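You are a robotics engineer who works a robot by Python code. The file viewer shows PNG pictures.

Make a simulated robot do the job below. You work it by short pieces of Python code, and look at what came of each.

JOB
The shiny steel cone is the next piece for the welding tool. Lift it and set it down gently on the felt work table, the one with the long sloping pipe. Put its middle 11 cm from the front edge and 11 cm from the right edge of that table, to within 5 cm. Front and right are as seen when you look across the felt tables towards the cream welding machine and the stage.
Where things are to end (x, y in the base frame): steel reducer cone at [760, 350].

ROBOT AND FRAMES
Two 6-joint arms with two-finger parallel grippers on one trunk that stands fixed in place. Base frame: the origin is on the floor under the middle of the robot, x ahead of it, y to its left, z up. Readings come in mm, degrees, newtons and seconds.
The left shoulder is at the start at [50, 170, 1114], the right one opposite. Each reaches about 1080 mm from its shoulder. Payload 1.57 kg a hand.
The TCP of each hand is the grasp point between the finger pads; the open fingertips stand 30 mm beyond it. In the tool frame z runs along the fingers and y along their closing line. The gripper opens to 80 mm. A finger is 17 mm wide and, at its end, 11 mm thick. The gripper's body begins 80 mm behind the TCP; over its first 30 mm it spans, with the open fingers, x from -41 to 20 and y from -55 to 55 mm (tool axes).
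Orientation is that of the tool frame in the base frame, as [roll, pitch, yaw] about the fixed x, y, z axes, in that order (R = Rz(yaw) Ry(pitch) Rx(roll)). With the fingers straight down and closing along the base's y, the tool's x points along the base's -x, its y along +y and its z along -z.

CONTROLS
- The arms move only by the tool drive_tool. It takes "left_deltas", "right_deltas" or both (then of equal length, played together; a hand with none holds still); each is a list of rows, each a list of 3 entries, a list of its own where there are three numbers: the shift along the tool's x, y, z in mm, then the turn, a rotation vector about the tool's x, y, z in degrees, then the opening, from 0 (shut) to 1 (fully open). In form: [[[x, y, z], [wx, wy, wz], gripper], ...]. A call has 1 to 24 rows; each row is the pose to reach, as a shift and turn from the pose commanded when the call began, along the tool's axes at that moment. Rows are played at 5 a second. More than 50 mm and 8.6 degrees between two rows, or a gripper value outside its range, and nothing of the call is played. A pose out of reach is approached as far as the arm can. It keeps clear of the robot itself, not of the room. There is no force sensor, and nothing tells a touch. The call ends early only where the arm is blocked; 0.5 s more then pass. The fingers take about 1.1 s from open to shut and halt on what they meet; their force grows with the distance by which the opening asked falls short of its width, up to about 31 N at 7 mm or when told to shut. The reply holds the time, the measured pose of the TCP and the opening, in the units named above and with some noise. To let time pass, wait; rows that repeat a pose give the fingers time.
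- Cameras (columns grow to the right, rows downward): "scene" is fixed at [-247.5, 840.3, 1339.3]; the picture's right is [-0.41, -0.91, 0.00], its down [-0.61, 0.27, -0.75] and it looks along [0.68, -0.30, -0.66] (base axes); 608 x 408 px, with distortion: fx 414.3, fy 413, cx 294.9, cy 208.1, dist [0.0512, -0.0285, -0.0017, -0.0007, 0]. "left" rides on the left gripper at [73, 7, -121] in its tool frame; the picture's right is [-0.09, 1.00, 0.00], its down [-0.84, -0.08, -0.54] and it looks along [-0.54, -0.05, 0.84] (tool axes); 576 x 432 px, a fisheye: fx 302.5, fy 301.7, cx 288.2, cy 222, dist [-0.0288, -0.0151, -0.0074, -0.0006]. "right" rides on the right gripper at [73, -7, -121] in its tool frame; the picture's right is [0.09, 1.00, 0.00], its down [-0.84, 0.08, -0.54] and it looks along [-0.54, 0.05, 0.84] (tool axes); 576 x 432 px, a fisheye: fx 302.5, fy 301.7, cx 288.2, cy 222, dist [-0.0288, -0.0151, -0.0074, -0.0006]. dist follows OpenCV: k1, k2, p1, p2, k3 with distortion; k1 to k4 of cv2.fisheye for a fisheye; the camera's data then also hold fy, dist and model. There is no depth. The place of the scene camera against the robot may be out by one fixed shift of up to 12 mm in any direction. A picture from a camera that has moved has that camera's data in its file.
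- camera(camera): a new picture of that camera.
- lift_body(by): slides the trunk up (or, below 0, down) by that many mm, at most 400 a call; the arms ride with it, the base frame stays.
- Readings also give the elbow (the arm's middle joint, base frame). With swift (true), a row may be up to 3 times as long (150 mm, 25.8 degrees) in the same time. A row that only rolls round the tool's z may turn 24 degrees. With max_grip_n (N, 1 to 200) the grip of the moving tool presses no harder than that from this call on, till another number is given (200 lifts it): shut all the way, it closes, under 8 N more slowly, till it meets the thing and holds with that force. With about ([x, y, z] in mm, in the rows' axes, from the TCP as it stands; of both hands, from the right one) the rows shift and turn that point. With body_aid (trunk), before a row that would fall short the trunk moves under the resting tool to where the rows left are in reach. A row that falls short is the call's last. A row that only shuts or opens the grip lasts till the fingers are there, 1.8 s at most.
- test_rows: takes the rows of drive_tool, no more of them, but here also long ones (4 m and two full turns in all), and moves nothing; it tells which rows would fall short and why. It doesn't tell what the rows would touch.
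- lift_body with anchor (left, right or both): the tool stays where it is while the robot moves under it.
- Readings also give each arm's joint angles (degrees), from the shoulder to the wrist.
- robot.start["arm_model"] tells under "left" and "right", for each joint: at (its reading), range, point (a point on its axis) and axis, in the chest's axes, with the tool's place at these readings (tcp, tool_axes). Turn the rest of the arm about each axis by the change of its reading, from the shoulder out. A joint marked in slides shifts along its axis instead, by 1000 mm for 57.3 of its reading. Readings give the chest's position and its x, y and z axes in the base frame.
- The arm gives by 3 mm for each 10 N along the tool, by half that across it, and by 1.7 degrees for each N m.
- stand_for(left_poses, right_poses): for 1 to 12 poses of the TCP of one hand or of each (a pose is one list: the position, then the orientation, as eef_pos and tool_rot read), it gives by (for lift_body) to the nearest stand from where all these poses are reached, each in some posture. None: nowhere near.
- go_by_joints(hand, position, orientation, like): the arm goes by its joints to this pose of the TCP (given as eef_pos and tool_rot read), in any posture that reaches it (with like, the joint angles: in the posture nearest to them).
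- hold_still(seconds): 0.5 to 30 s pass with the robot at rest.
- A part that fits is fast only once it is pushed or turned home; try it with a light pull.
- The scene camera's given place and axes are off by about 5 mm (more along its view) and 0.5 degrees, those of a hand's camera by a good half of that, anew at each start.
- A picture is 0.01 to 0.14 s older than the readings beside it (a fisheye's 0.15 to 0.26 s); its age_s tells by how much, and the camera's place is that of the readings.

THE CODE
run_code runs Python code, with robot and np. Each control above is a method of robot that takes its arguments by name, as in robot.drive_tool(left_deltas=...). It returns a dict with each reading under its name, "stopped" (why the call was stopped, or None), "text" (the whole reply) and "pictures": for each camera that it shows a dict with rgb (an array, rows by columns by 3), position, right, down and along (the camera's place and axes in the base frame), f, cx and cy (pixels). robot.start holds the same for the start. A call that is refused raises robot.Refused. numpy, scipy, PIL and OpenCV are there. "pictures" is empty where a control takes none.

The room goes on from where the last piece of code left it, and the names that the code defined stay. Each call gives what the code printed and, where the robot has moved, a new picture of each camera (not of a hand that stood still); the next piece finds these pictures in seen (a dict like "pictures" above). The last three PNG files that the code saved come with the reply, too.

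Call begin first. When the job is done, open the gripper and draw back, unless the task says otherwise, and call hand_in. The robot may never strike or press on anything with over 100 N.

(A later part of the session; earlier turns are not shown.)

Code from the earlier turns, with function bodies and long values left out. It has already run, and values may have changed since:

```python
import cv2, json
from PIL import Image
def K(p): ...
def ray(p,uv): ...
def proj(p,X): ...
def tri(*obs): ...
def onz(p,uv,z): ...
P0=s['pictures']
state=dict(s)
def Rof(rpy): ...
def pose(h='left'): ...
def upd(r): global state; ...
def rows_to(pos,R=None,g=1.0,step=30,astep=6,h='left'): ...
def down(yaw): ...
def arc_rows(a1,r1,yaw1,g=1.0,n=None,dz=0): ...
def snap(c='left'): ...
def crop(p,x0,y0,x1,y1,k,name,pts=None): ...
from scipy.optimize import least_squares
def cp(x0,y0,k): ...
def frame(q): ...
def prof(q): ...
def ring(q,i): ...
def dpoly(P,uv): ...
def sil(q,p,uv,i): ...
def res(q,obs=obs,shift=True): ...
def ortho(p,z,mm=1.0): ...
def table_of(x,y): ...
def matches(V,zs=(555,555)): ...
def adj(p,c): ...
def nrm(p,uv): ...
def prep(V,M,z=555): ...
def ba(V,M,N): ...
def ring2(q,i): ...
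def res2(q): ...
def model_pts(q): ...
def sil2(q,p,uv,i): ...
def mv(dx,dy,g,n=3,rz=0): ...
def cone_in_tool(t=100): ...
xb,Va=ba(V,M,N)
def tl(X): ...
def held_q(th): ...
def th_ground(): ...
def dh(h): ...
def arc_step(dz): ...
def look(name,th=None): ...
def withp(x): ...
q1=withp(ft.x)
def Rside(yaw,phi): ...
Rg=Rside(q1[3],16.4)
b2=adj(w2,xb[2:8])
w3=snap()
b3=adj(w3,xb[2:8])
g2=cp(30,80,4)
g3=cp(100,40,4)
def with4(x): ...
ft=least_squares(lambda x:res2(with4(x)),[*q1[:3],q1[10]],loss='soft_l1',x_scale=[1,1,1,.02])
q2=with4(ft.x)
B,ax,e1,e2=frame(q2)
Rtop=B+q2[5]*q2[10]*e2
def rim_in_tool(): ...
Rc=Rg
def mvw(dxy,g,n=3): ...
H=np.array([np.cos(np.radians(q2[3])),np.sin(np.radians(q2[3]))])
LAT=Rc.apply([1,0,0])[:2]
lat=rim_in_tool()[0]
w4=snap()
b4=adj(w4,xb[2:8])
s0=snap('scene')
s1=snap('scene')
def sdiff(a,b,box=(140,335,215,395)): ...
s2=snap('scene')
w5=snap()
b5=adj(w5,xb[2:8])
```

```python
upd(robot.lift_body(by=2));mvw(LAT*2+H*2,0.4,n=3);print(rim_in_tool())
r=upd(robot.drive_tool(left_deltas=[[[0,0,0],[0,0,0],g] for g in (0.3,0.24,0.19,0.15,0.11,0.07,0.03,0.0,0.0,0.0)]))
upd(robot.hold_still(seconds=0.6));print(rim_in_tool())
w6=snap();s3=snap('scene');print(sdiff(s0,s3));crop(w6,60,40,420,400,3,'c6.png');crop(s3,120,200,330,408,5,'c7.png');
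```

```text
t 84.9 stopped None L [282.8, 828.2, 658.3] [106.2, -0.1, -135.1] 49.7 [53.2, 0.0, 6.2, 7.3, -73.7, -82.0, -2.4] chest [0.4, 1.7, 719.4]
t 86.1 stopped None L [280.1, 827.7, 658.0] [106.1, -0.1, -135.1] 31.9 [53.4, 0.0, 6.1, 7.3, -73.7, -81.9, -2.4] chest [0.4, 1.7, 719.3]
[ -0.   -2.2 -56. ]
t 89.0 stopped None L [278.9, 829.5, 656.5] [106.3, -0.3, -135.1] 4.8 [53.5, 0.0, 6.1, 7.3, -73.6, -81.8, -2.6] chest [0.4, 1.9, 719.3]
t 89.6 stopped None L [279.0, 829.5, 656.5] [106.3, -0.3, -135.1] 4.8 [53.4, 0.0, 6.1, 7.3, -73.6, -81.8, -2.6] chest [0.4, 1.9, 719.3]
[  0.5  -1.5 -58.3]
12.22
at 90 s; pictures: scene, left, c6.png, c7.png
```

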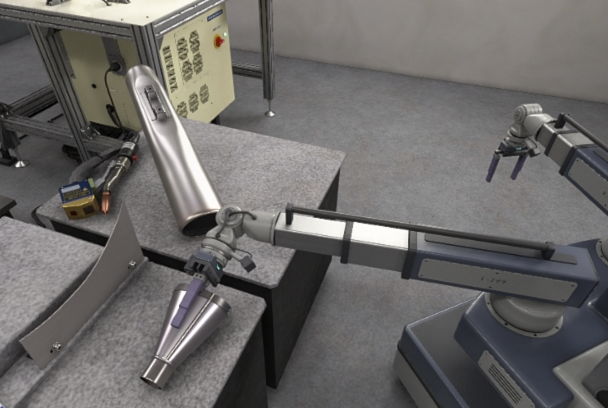

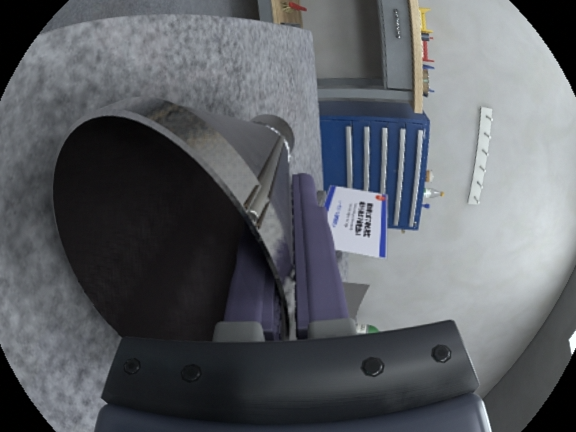

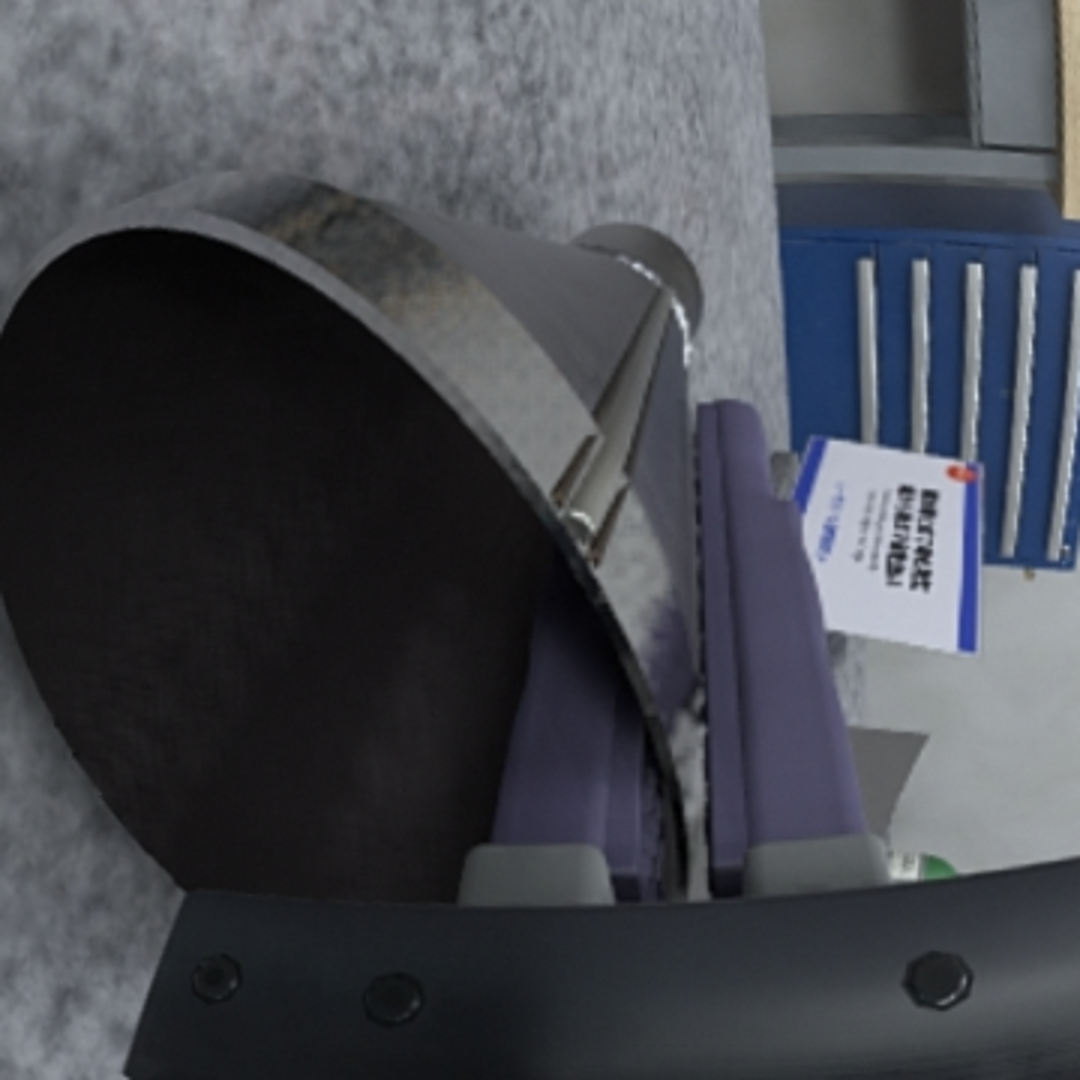

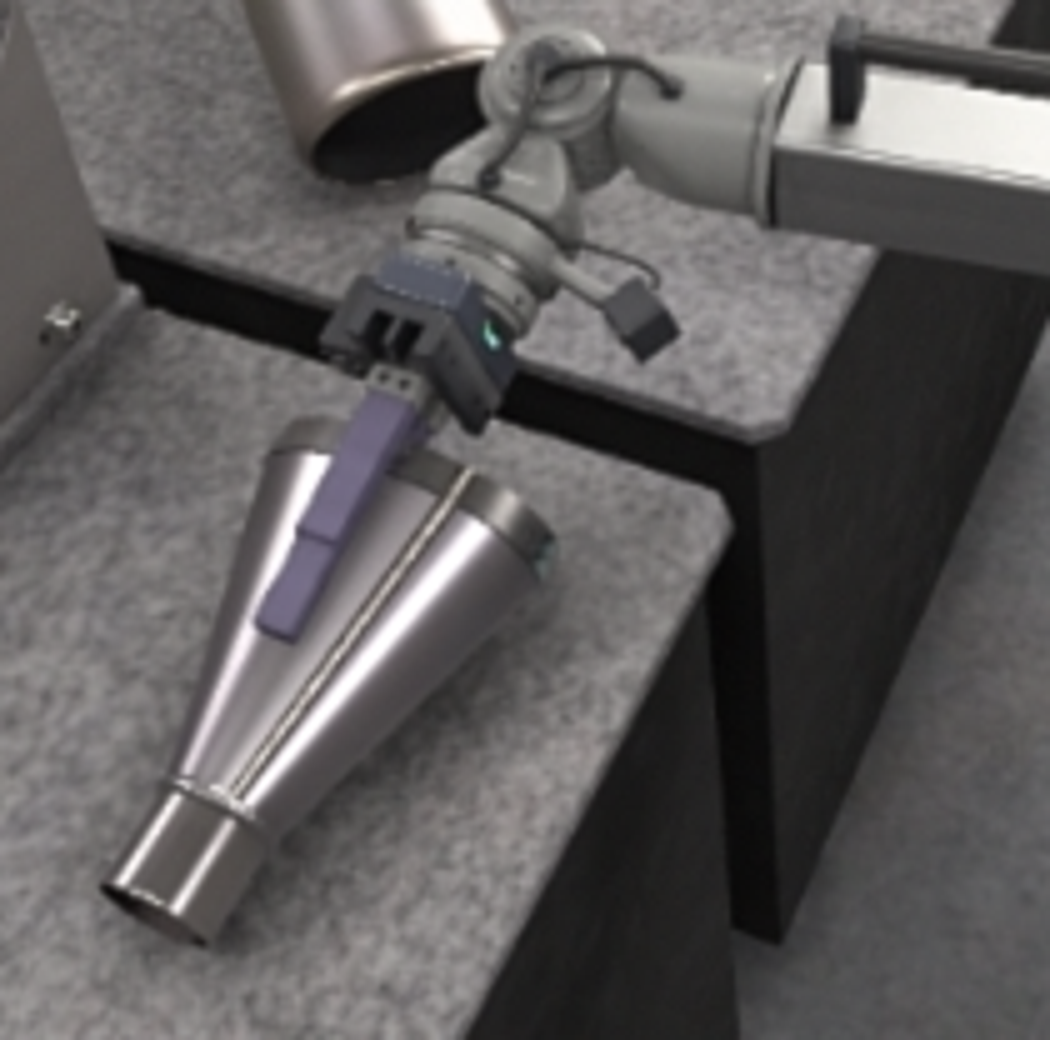

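```python
upd(robot.lift_body(by=8));upd(robot.hold_still(seconds=1.0));w7=snap();s4=snap('scene')
mvw(LAT*6,0.0,n=3);upd(robot.hold_still(seconds=1.5));w8=snap();s5=snap('scene')
Image.fromarray(np.hstack([v['rgb'][80:350,40:340] for v in (w6,w7,w8)])).resize((1800,540),Image.BICUBIC).save('cmp.png')
Image.fromarray(np.hstack([v['rgb'][250:408,120:270] for v in (s3,s4,s5)])).resize((1800,632),Image.BICUBIC).save('cmp2.png')
```

```text
t 90.5 stopped None L [278.7, 829.2, 664.6] [106.2, -0.3, -135.1] 4.8 [53.4, 0.0, 6.1, 7.3, -73.7, -81.9, -2.6] chest [-0.1, 0.2, 726.1]
t 91.5 stopped None L [279.6, 828.8, 664.3] [106.2, -0.3, -135.1] 4.8 [53.4, 0.0, 6.1, 7.3, -73.7, -81.8, -2.6] chest [-0.2, 0.2, 726.1]
t 92.5 stopped None L [275.1, 825.2, 664.7] [106.1, -0.2, -135.2] 4.8 [53.5, 0.0, 6.0, 7.1, -73.7, -81.8, -2.6] chest [-0.2, 0.2, 726.1]
t 94.0 stopped None L [275.1, 825.3, 664.7] [106.1, -0.4, -135.1] 4.8 [53.5, 0.0, 6.0, 7.1, -73.7, -81.8, -2.6] chest [-0.2, 0.2, 726.1]
at 94 s; pictures: scene, right, left, cmp.png, cmp2.png
```

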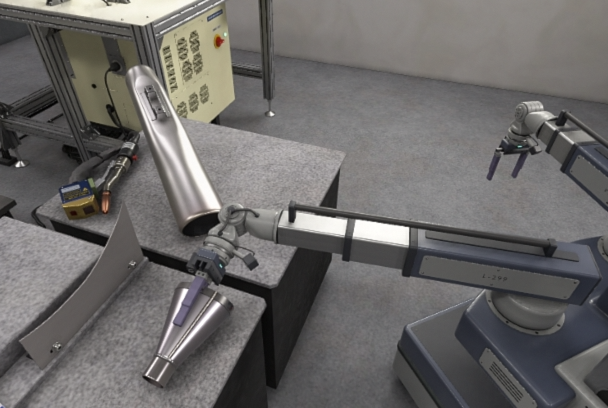

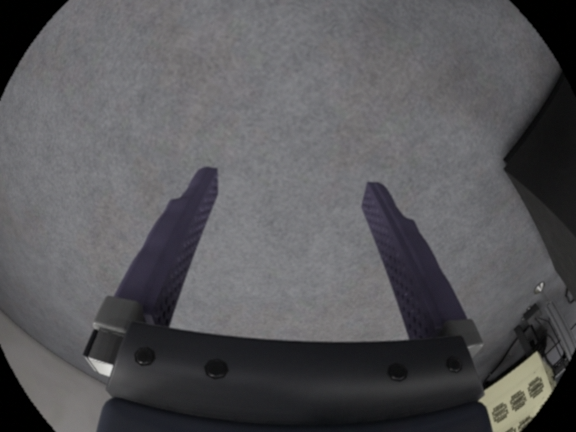

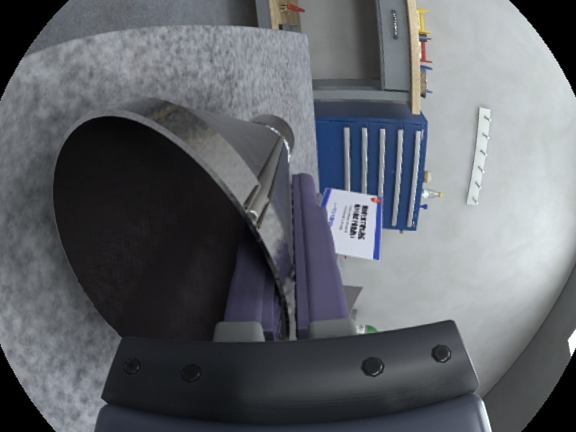

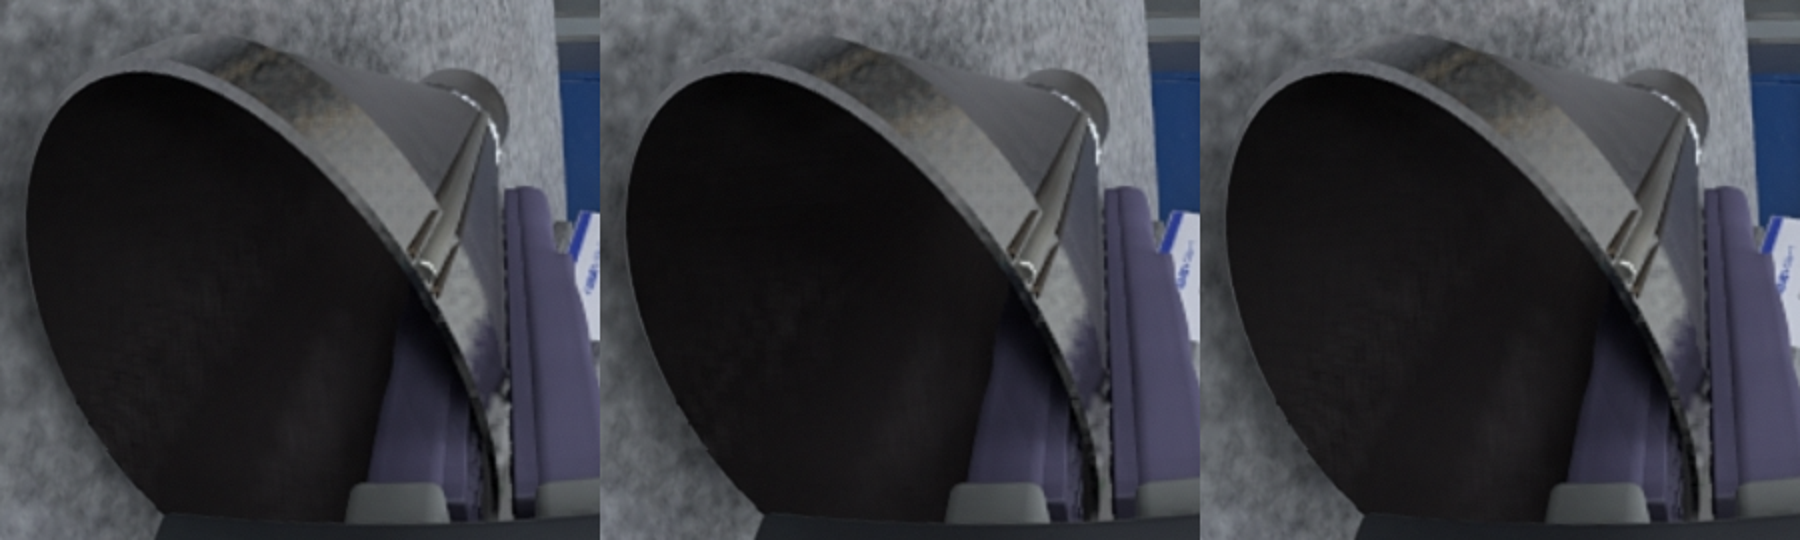

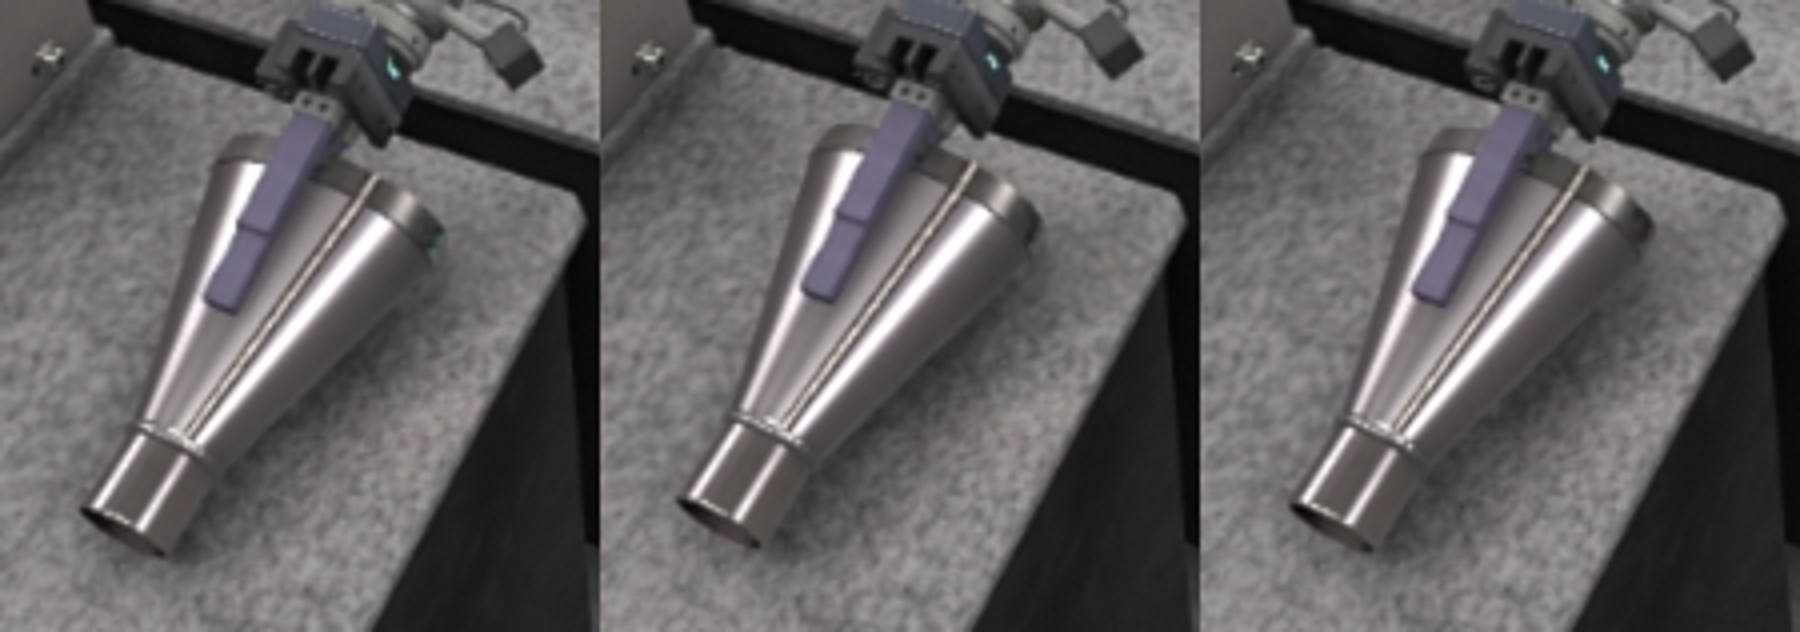

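```python
upd(robot.lift_body(by=140));upd(robot.hold_still(seconds=0.6));w9=snap()
yaw0=q1[3];yaw1=75.
pA=pose()[0][:2].copy();pB=np.array([760,350])-24*np.array([np.cos(np.radians(yaw1)),np.sin(np.radians(yaw1))])
def seg_rows(sa,sb,n=24,g=0.0):
    Ra=Rside(yaw0+(yaw1-yaw0)*sa,16.4);rows=[]
    for i in range(1,n+1):
        u=i/n;u=0.5-0.5*np.cos(np.pi*u);s_=sa+(sb-sa)*u
        d=(pB-pA)*(s_-sa);Rb=Rside(yaw0+(yaw1-yaw0)*s_,16.4)
        rows.append([Ra.inv().apply([d[0],d[1],0]).tolist(),(Ra.inv()*Rb).as_rotvec(degrees=True).tolist(),g])
    return rows
print(pA,pB,robot.test_rows(left_deltas=seg_rows(0,1))['text'])
Image.fromarray(np.hstack([v['rgb'][80:350,40:340] for v in (w8,w9)])).resize((1200,540),Image.BICUBIC).save('cmp.png')
```

```text
t 96.1 stopped None L [274.5, 825.3, 805.3] [106.2, 0.1, -135.2] 4.8 [53.5, 0.0, 6.0, 7.1, -73.6, -81.7, -2.3] chest [0.3, 0.5, 868.3]
t 96.7 stopped None L [274.2, 825.1, 805.4] [106.2, 0.1, -135.2] 4.8 [53.5, 0.0, 6.0, 7.1, -73.6, -81.7, -2.3] chest [0.3, 0.5, 868.4]
[274.2 825.1] [753.78834292 326.81778017] every row is in reach
at 97 s; pictures: scene, right, left, cmp.png
```

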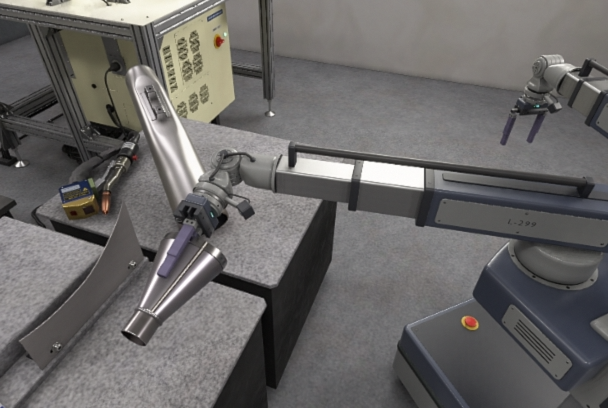

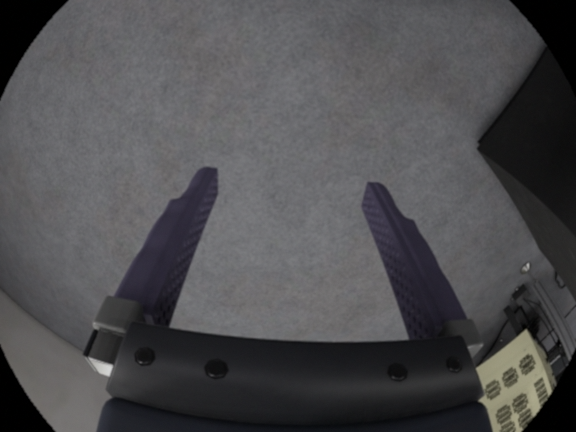

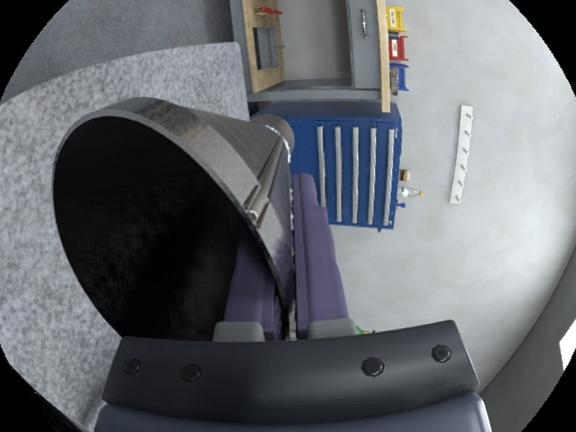

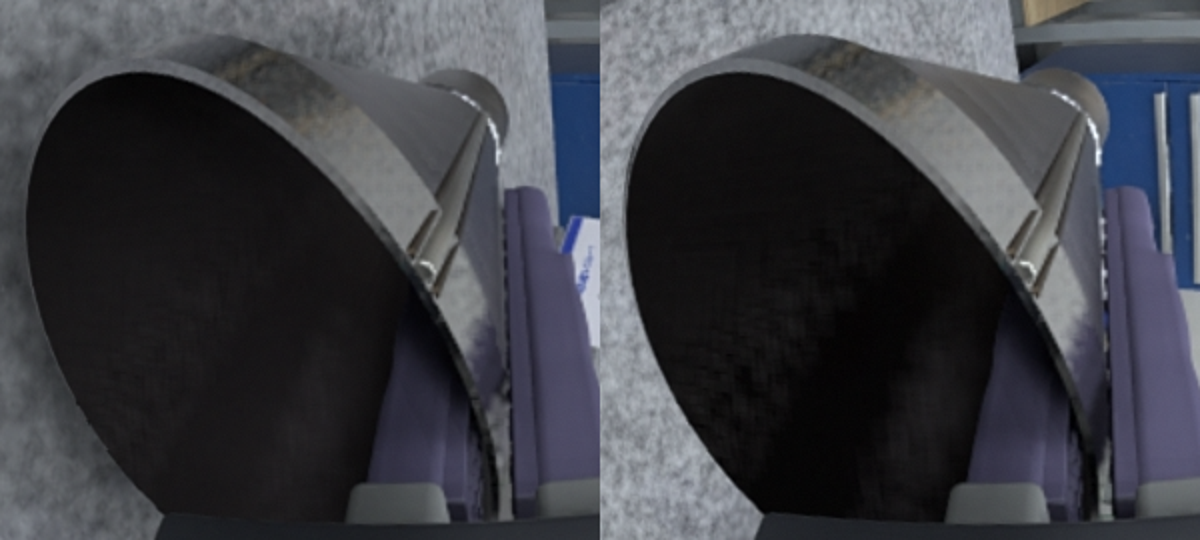

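```python
r=upd(robot.drive_tool(left_deltas=seg_rows(0,0.5)));print([l for l in r['text'].split('\n') if 'reach' in l or 'block' in l])
```

```text
t 102.0 stopped None L [515.1, 574.5, 804.9] [106.4, -0.2, -165.0] 4.8 [21.2, 0.0, 4.0, 5.0, -73.6, -84.1, -1.8] chest [0.5, -0.0, 868.4]
[]
at 102 s; pictures: scene, left
```

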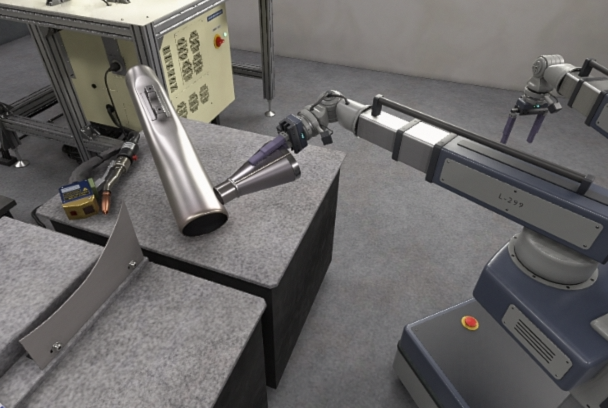

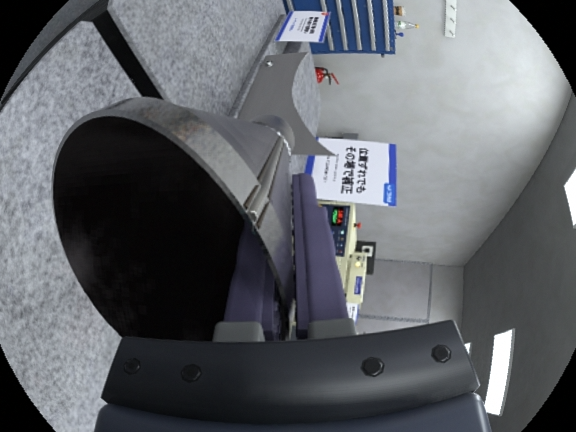

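```python
r=upd(robot.drive_tool(left_deltas=seg_rows(0.5,1)));print([l for l in r['text'].split('\n') if 'reach' in l or 'block' in l])
upd(robot.hold_still(seconds=0.6));x1=snap()
```

```text
t 107.2 stopped None L [754.6, 325.4, 805.1] [106.4, -0.6, 165.2] 4.8 [-4.3, 0.0, 6.8, 7.7, -73.3, -80.1, -3.4] chest [1.1, 0.0, 867.6]
[]
t 107.8 stopped None L [754.5, 325.5, 805.1] [106.4, -0.5, 165.3] 4.8 [-4.3, 0.0, 6.8, 7.7, -73.3, -80.1, -3.4] chest [1.1, 0.0, 867.6]
at 108 s; pictures: scene, left
```

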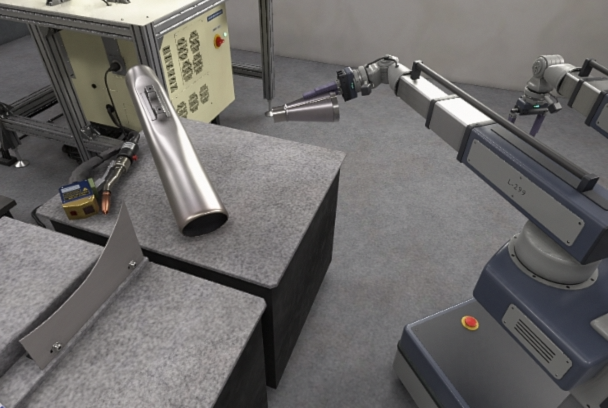

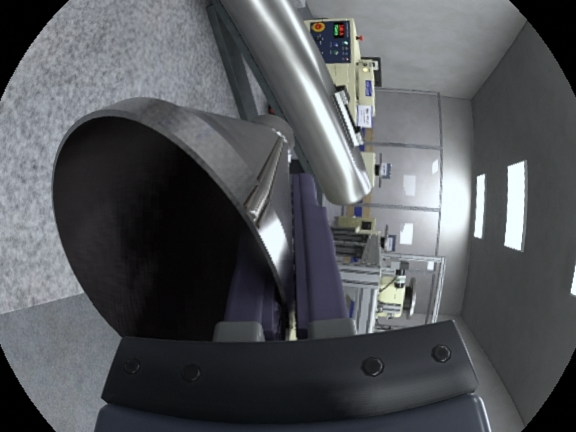

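```python
upd(robot.lift_body(by=-120));upd(robot.lift_body(by=-18));upd(robot.hold_still(seconds=0.6));x2=snap()
c2=adj(x2,xb[2:8])
# table edges as measured, and goal, drawn in
cn=np.array([752,198.]);E=[np.r_[cn+t*np.array(d),582] for d in([-.7071,.7071],[.7071,.7071]) for t in np.arange(0,500,10)]
crop(c2,0,0,400,432,3,'c6.png',proj(c2,np.array(E)));crop(snap('scene'),230,80,420,260,6,'c7.png');
```

```text
t 109.7 stopped None L [755.1, 326.4, 685.2] [106.4, -0.5, 165.3] 4.8 [-4.3, 0.0, 6.8, 7.7, -73.4, -80.1, -3.4] chest [-0.1, 0.6, 748.5]
t 110.7 stopped None L [753.9, 325.5, 668.1] [106.4, -0.5, 165.3] 4.8 [-4.3, 0.0, 6.7, 7.7, -73.3, -80.1, -3.4] chest [0.9, -0.2, 731.9]
t 111.3 stopped None L [753.8, 325.7, 668.1] [106.4, -0.5, 165.3] 4.8 [-4.3, 0.0, 6.7, 7.7, -73.3, -80.1, -3.4] chest [0.9, -0.1, 731.9]
at 111 s; pictures: scene, right, left, c6.png, c7.png
```

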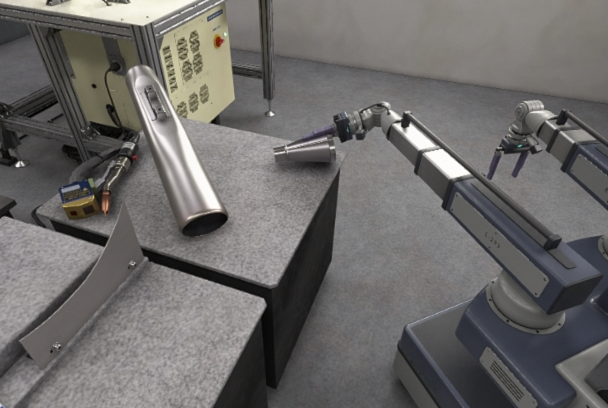

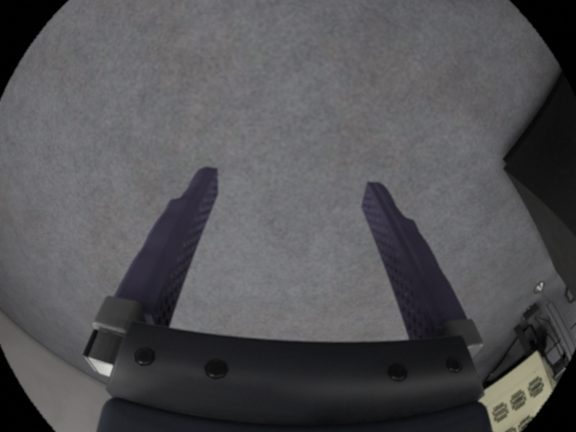

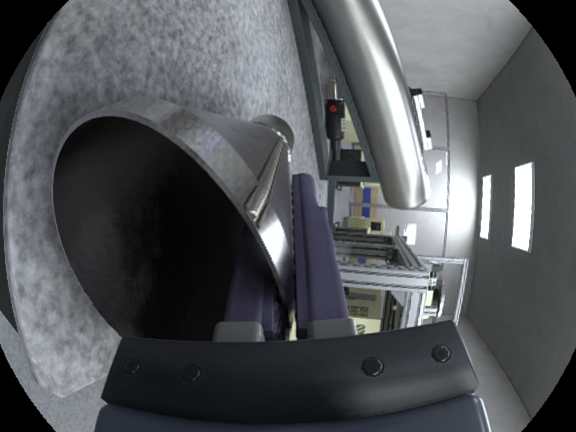

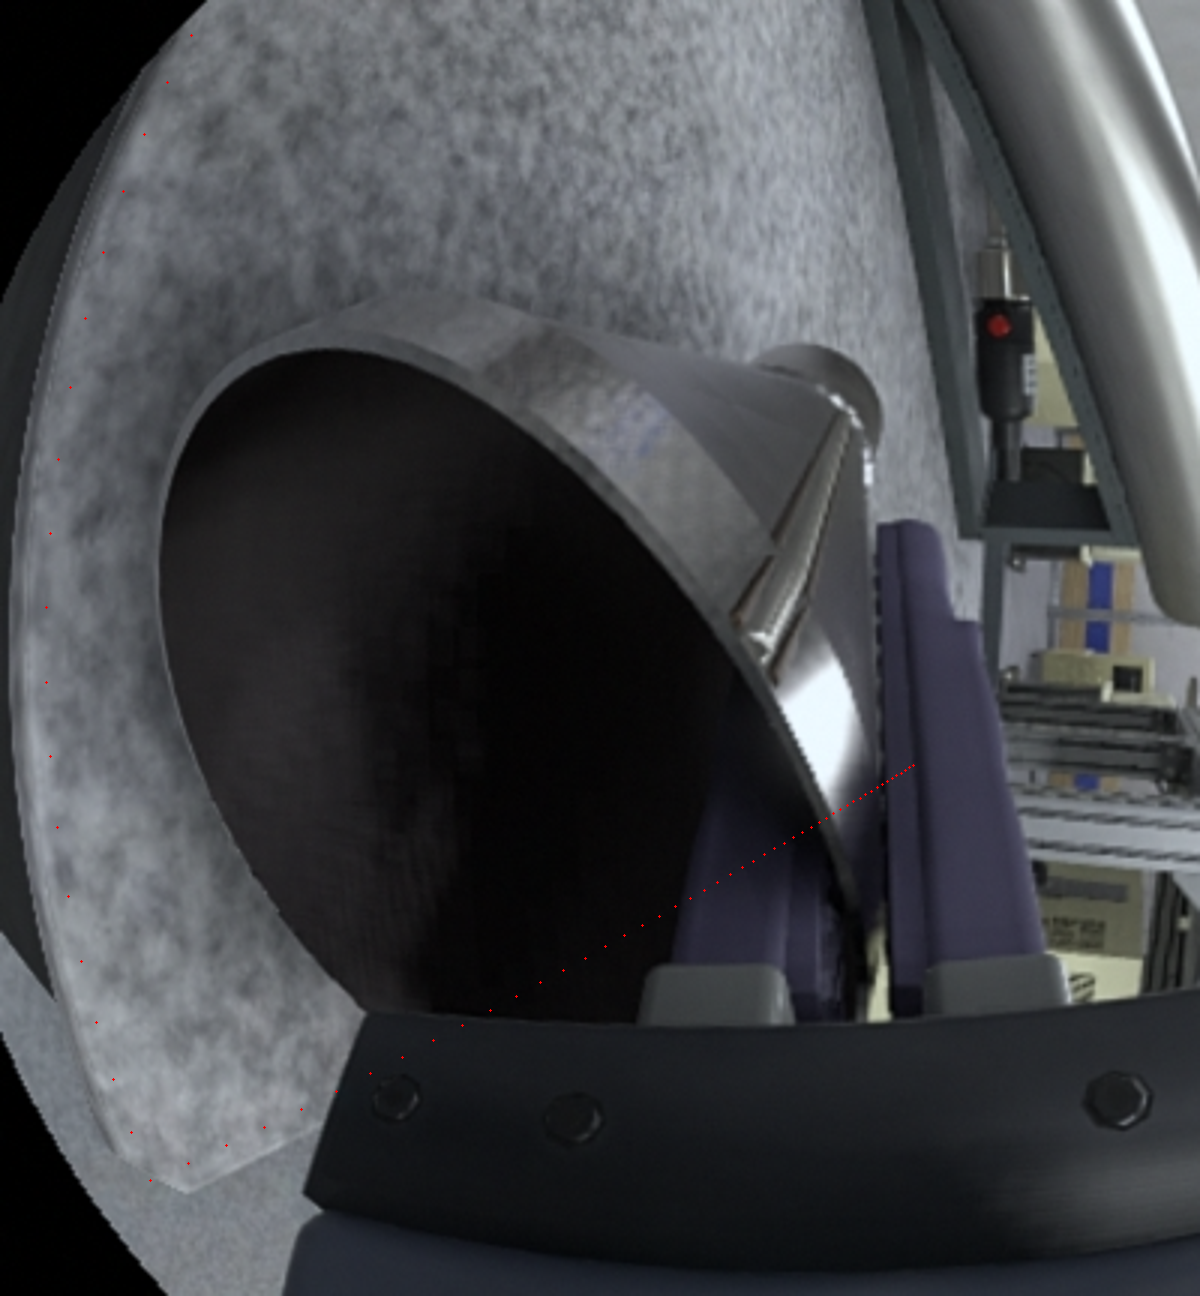

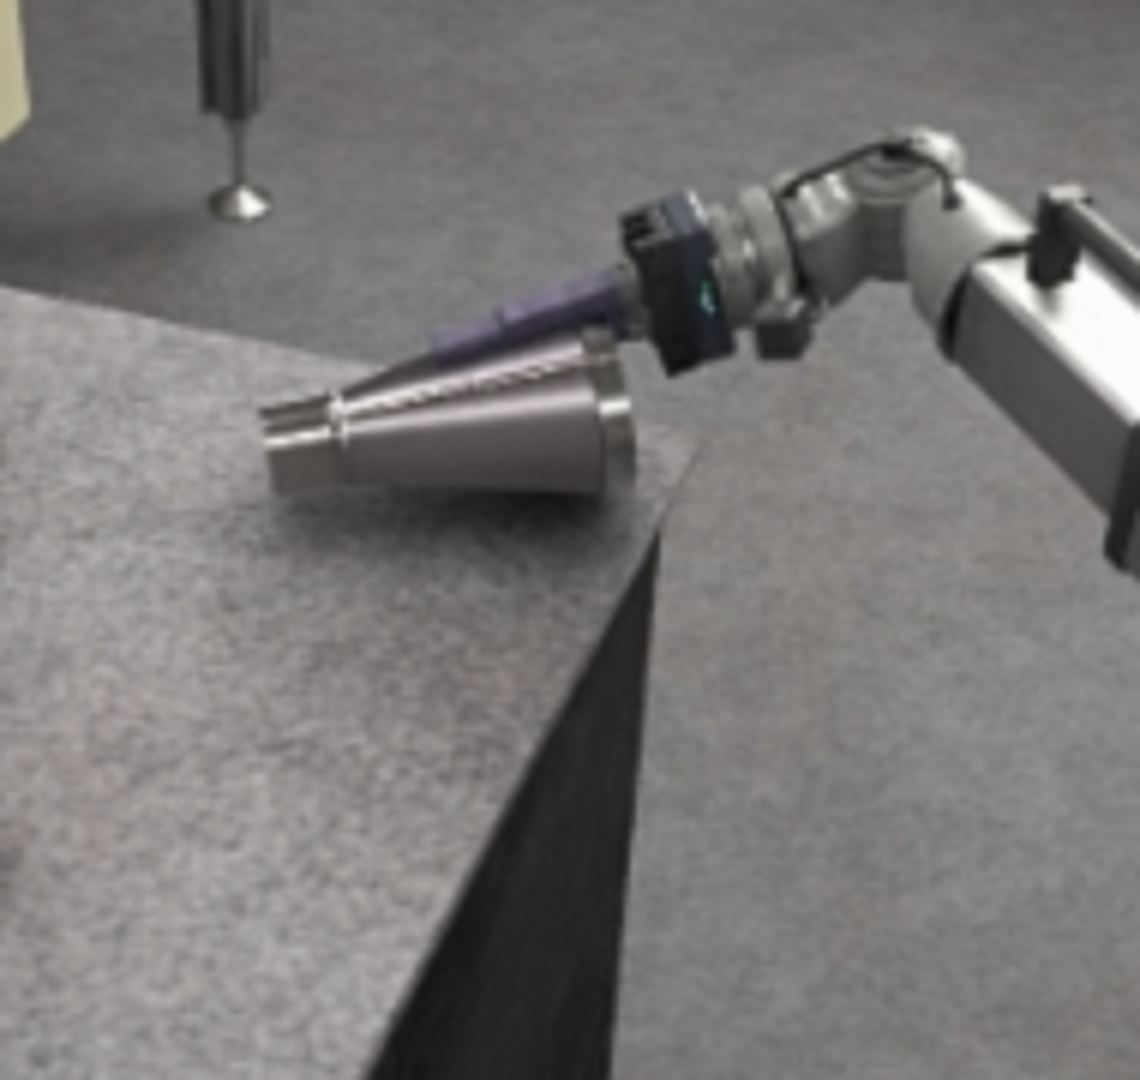

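```python
for d in (-3,-3,-3,-3): upd(robot.lift_body(by=d))
upd(robot.hold_still(seconds=0.6));x3=snap();sa=snap('scene')
r=upd(robot.drive_tool(left_deltas=[[[0,0,0],[0,0,0],g] for g in (0.04,0.04,0.08,0.08,0.12,0.12,0.16,0.16,0.2,0.25,0.3,0.4,0.5)]))
upd(robot.hold_still(seconds=1.0));x4=snap();sb=snap('scene')
Image.fromarray(np.hstack([v['rgb'][80:350,40:380] for v in (x3,x4)])).resize((1700,675),Image.BICUBIC).save('cmp.png')
Image.fromarray(np.hstack([v['rgb'][100:200,255:385] for v in (sa,sb)])).resize((1820,700),Image.BICUBIC).save('cmp2.png')
```

```text
t 112.0 stopped None L [755.5, 326.1, 664.1] [106.4, -0.5, 165.3] 4.8 [-4.3, 0.0, 6.8, 7.7, -73.4, -80.1, -3.4] chest [0.1, -0.6, 726.5]
t 112.8 stopped None L [754.2, 324.8, 661.1] [106.5, -0.5, 165.3] 4.8 [-4.3, 0.0, 6.8, 7.7, -73.3, -80.1, -3.4] chest [0.0, 1.1, 724.6]
t 113.5 stopped None L [755.1, 325.9, 658.2] [106.4, -0.5, 165.3] 4.8 [-4.3, 0.0, 6.8, 7.7, -73.3, -80.1, -3.4] chest [1.5, 0.7, 720.4]
t 114.3 stopped None L [754.0, 325.3, 656.0] [106.8, -0.4, 165.3] 4.8 [-4.2, 0.0, 6.8, 7.7, -73.0, -80.0, -3.5] chest [0.0, -0.5, 718.5]
t 114.9 stopped None L [754.0, 325.3, 656.0] [106.8, -0.4, 165.3] 4.8 [-4.2, 0.0, 6.8, 7.7, -72.9, -80.0, -3.5] chest [-0.2, -0.7, 718.2]
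t 119.0 stopped None L [753.5, 326.5, 654.4] [106.5, -0.3, 165.0] 39.9 [-4.1, 0.0, 6.7, 7.7, -73.1, -79.7, -3.3] chest [-0.1, -0.6, 717.9]
t 120.0 stopped None L [753.8, 326.4, 654.7] [106.4, -0.3, 165.0] 39.9 [-4.1, 0.0, 6.7, 7.7, -73.2, -79.7, -3.3] chest [-0.1, -0.6, 717.9]
at 120 s; pictures: scene, right, left, cmp.png, cmp2.png
```

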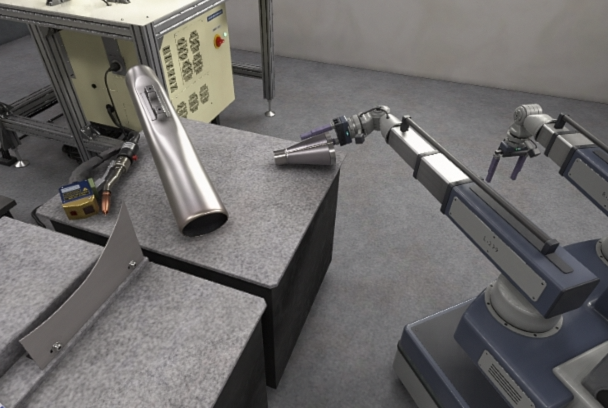

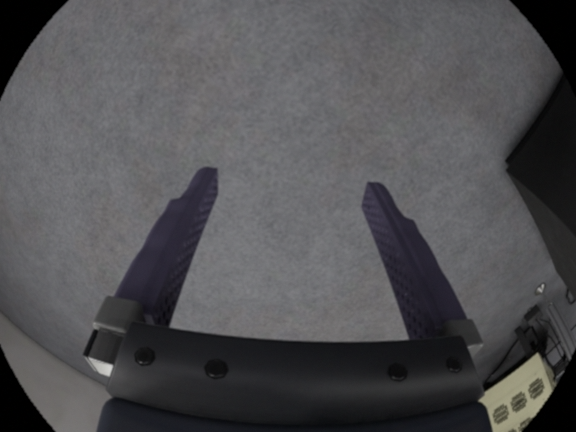

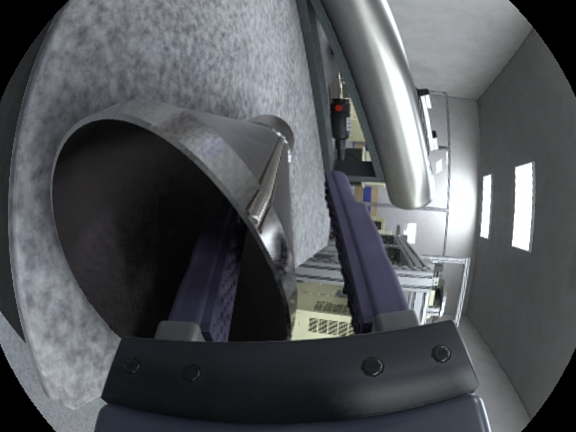

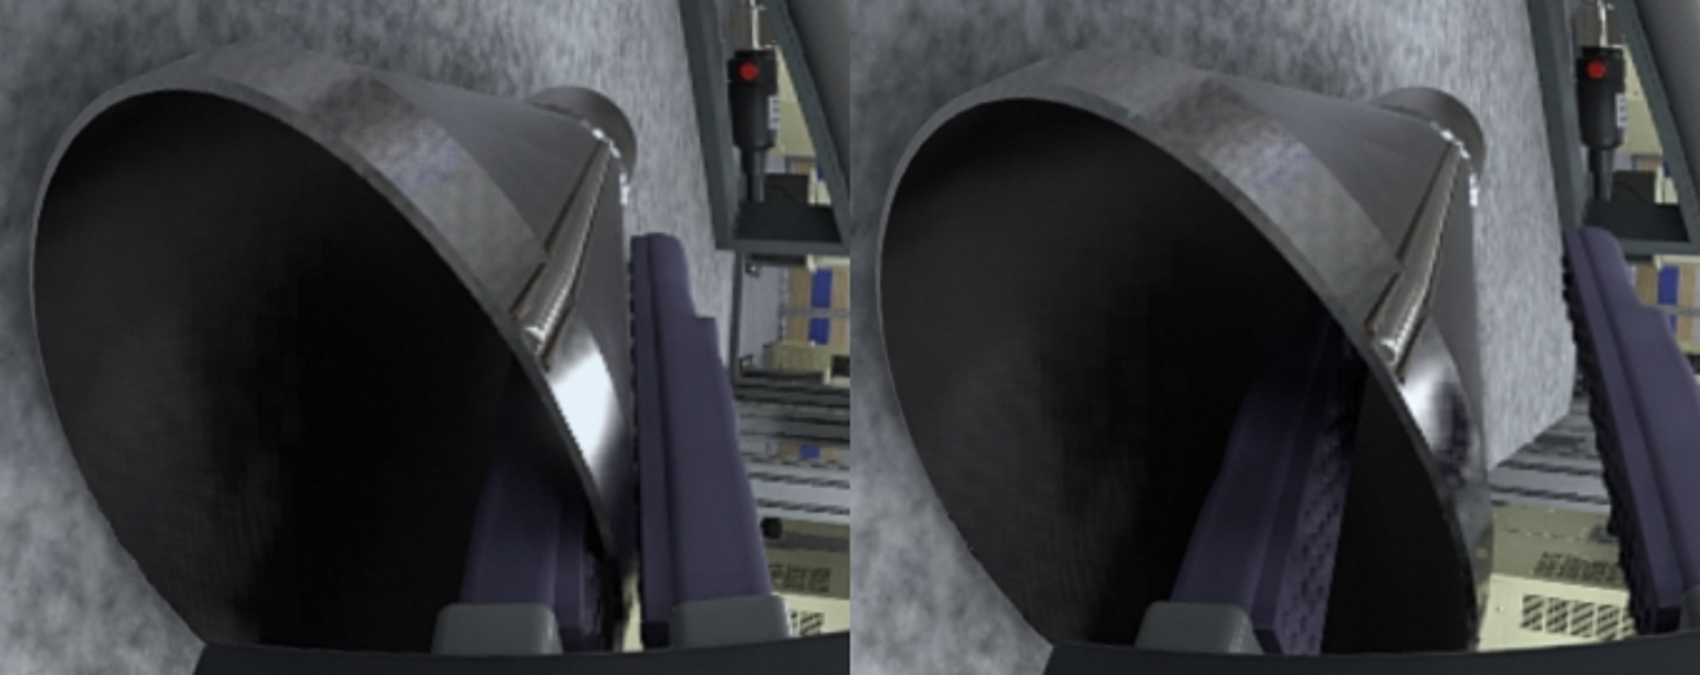

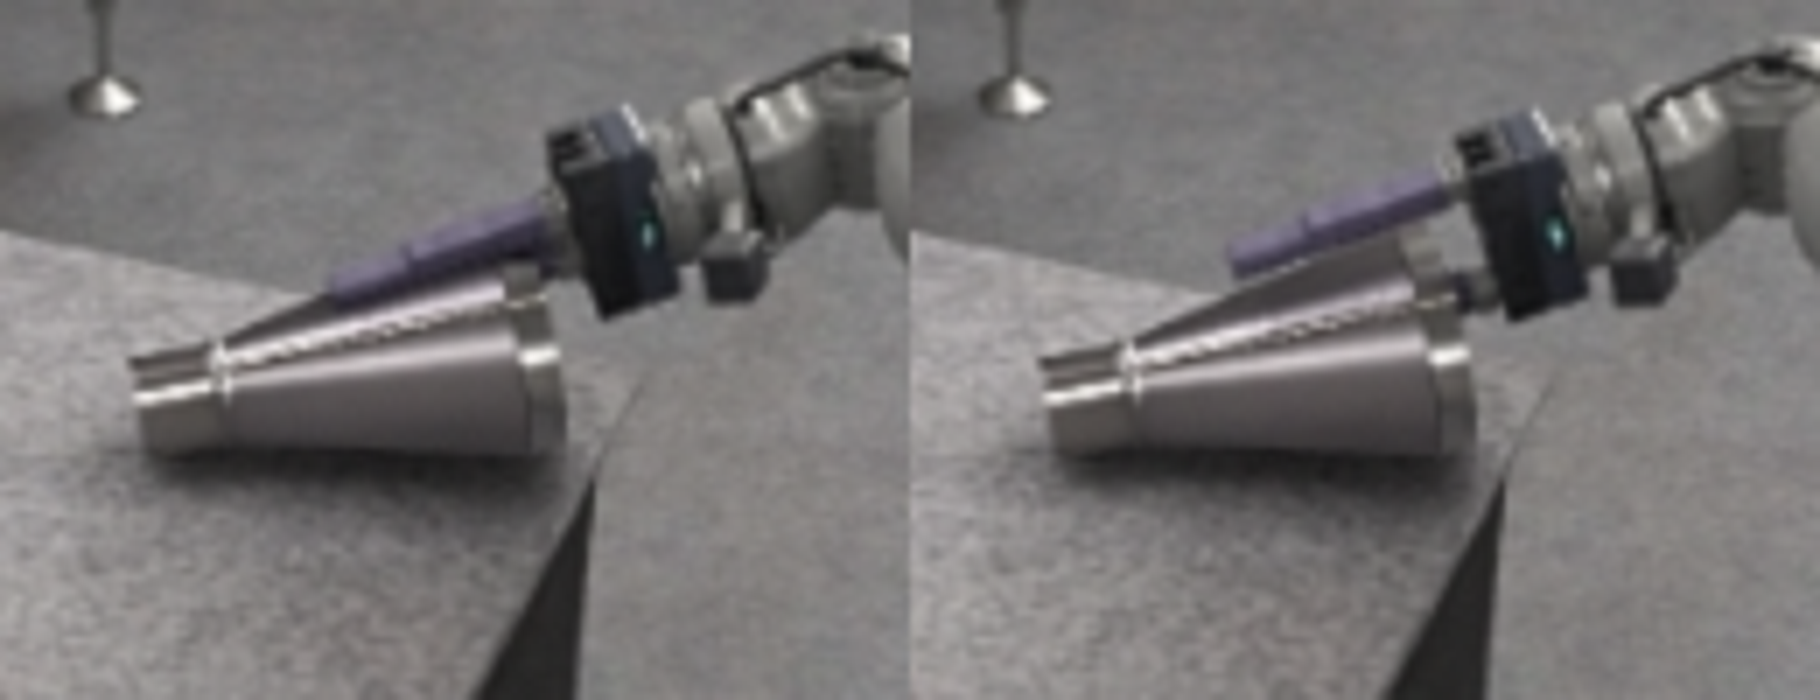

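```python
Rc=Rside(yaw1,16.4);H=np.array([np.cos(np.radians(yaw1)),np.sin(np.radians(yaw1))])
mvw(-H*20,0.6,n=3);robot.lift_body(by=11);mvw(-H*38,0.6,n=4);robot.lift_body(by=11);mvw(-H*38,0.6,n=4);robot.lift_body(by=6);mvw(-H*44,0.6,n=4)
robot.hold_still(seconds=0.6);x5=snap();sc=snap('scene')
Image.fromarray(np.hstack([v['rgb'][100:200,255:385] for v in (sb,sc)])).resize((1820,700),Image.BICUBIC).save('cmp2.png')
```

```text
t 121.0 stopped None L [749.1, 307.9, 654.9] [106.4, -0.3, 165.0] 47.8 [-5.9, 0.0, 6.6, 7.6, -73.3, -81.4, -2.8] chest [-0.1, -0.7, 717.9]
t 123.1 stopped None L [740.0, 271.2, 664.4] [106.5, -0.3, 165.0] 47.8 [-9.2, 0.0, 6.5, 7.5, -73.3, -84.6, -1.9] chest [0.3, -0.5, 727.7]
t 125.0 stopped None L [731.1, 233.7, 676.8] [106.4, -0.3, 165.0] 47.8 [-12.6, 0.0, 6.5, 7.4, -73.5, -87.8, -0.9] chest [0.0, -1.0, 739.7]
t 126.9 stopped None L [718.7, 190.1, 683.3] [106.4, -0.3, 165.0] 47.8 [-16.6, 0.0, 6.5, 7.4, -73.5, -91.7, 0.2] chest [0.4, -0.6, 745.1]
at 128 s; pictures: scene, right, left, cmp2.png
```

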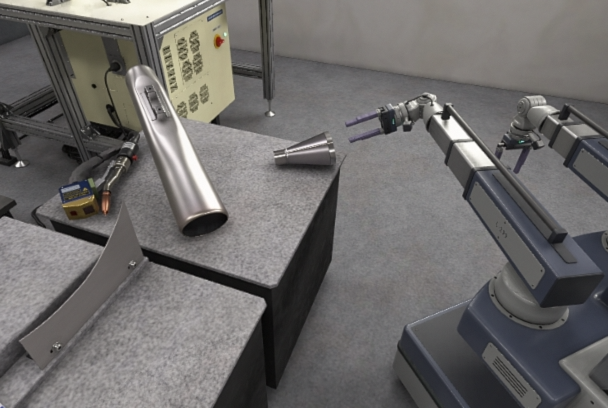

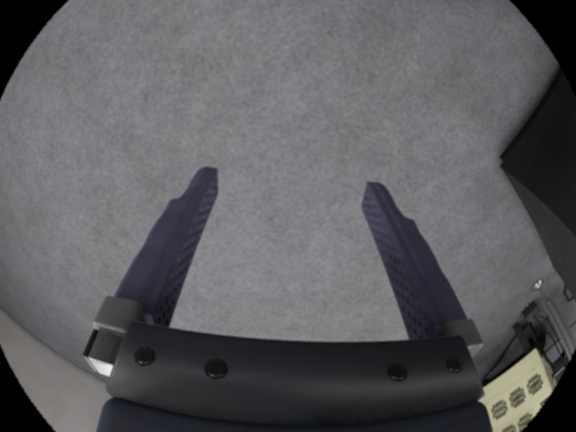

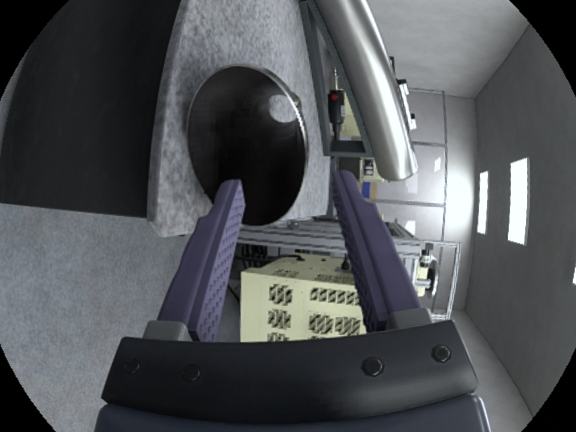

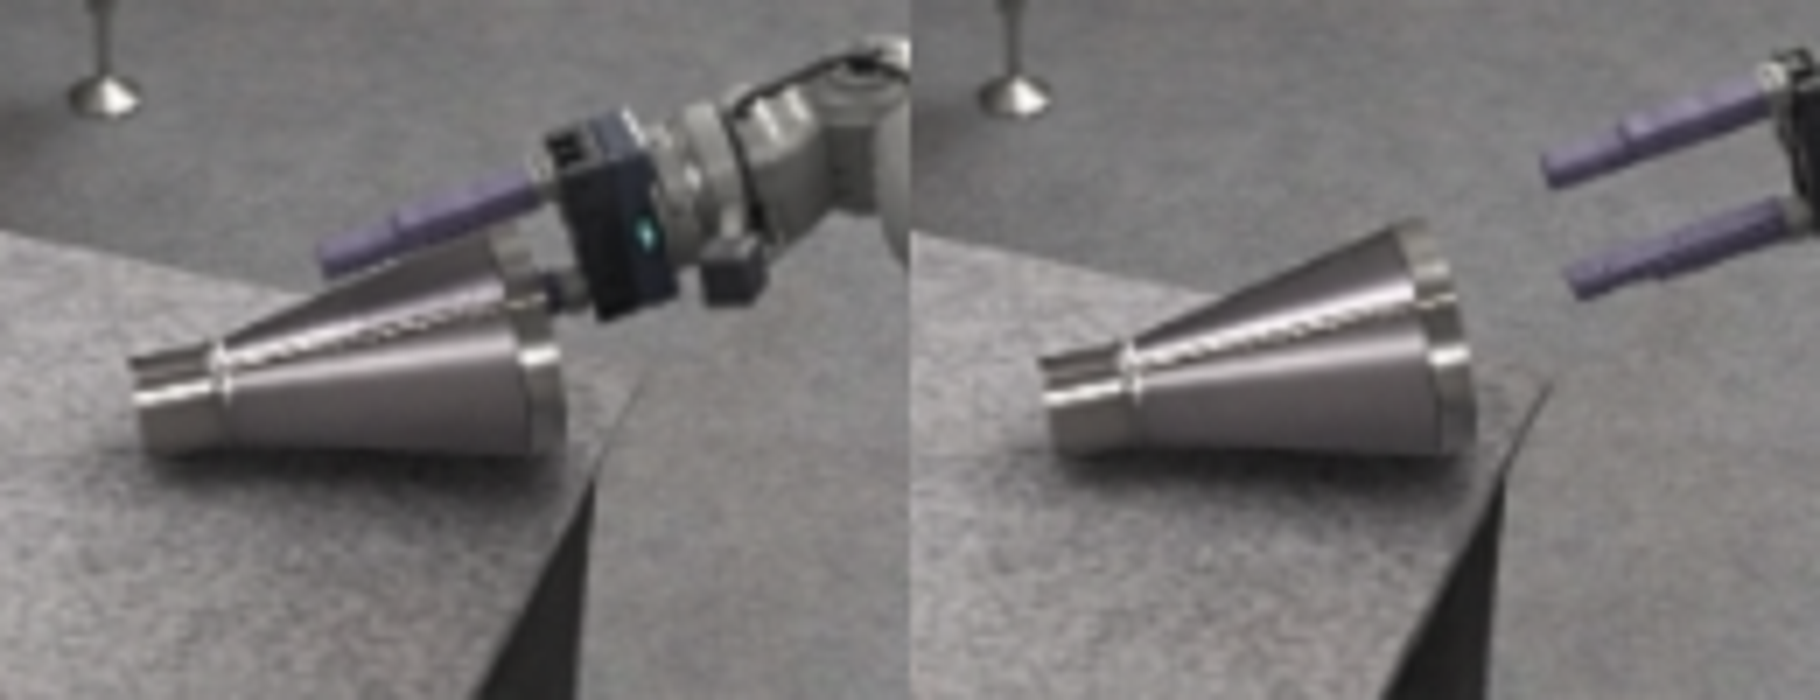

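```python
upd(robot.lift_body(by=330))
upd(robot.drive_tool(left_deltas=[[[0,0,0],[0,0,0],1.0]]))
zc=state['chest position'][2]
upd(robot.go_by_joints(hand='left',position=[810,345,zc-219],orientation=[180,0,-167],like=[13,0,10,11,0,-90,0]))
upd(robot.hold_still(seconds=2));y1=snap();d1=adj(y1,xb[2:8]);sz=snap('scene')
qf=q2.copy();qf[3]=75;qf[:3]=[0,0,628];_,af,_,_=frame(qf);qf[:2]=np.array([760,350])-88*af[:2]
crop(d1,130,0,450,240,4,'c6.png',np.vstack([proj(d1,model_pts(qf)),proj(d1,np.array(E))]))
Image.fromarray(cv2.absdiff(P0['scene']['rgb'],sz['rgb'])).resize((1216,816)).save('diff.png')
```

```text
t 131.9 stopped None L [718.6, 190.2, 1011.9] [106.5, -0.3, 165.1] 47.8 [-16.6, 0.0, 6.4, 7.4, -73.5, -91.7, 0.2] chest [1.3, -1.0, 1075.6]
t 132.8 stopped None L [719.0, 189.8, 1012.0] [106.5, -0.3, 165.0] 80.2 [-16.7, 0.0, 6.5, 7.4, -73.5, -91.7, 0.2] chest [1.3, -1.0, 1075.6]
t 135.3 stopped None L [810.5, 346.2, 855.0] [-179.9, 0.0, -167.2] 80.2 [13.1, 0.0, 10.4, 11.3, 0.1, -89.9, -0.1] chest [1.4, -0.5, 1075.7]
t 137.3 stopped None L [810.6, 345.9, 855.0] [180.0, 0.0, -167.2] 80.2 [13.0, 0.0, 10.4, 11.3, 0.0, -89.9, -0.1] chest [1.5, -0.5, 1075.7]
at 137 s; pictures: scene, right, left, c6.png, diff.png
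```

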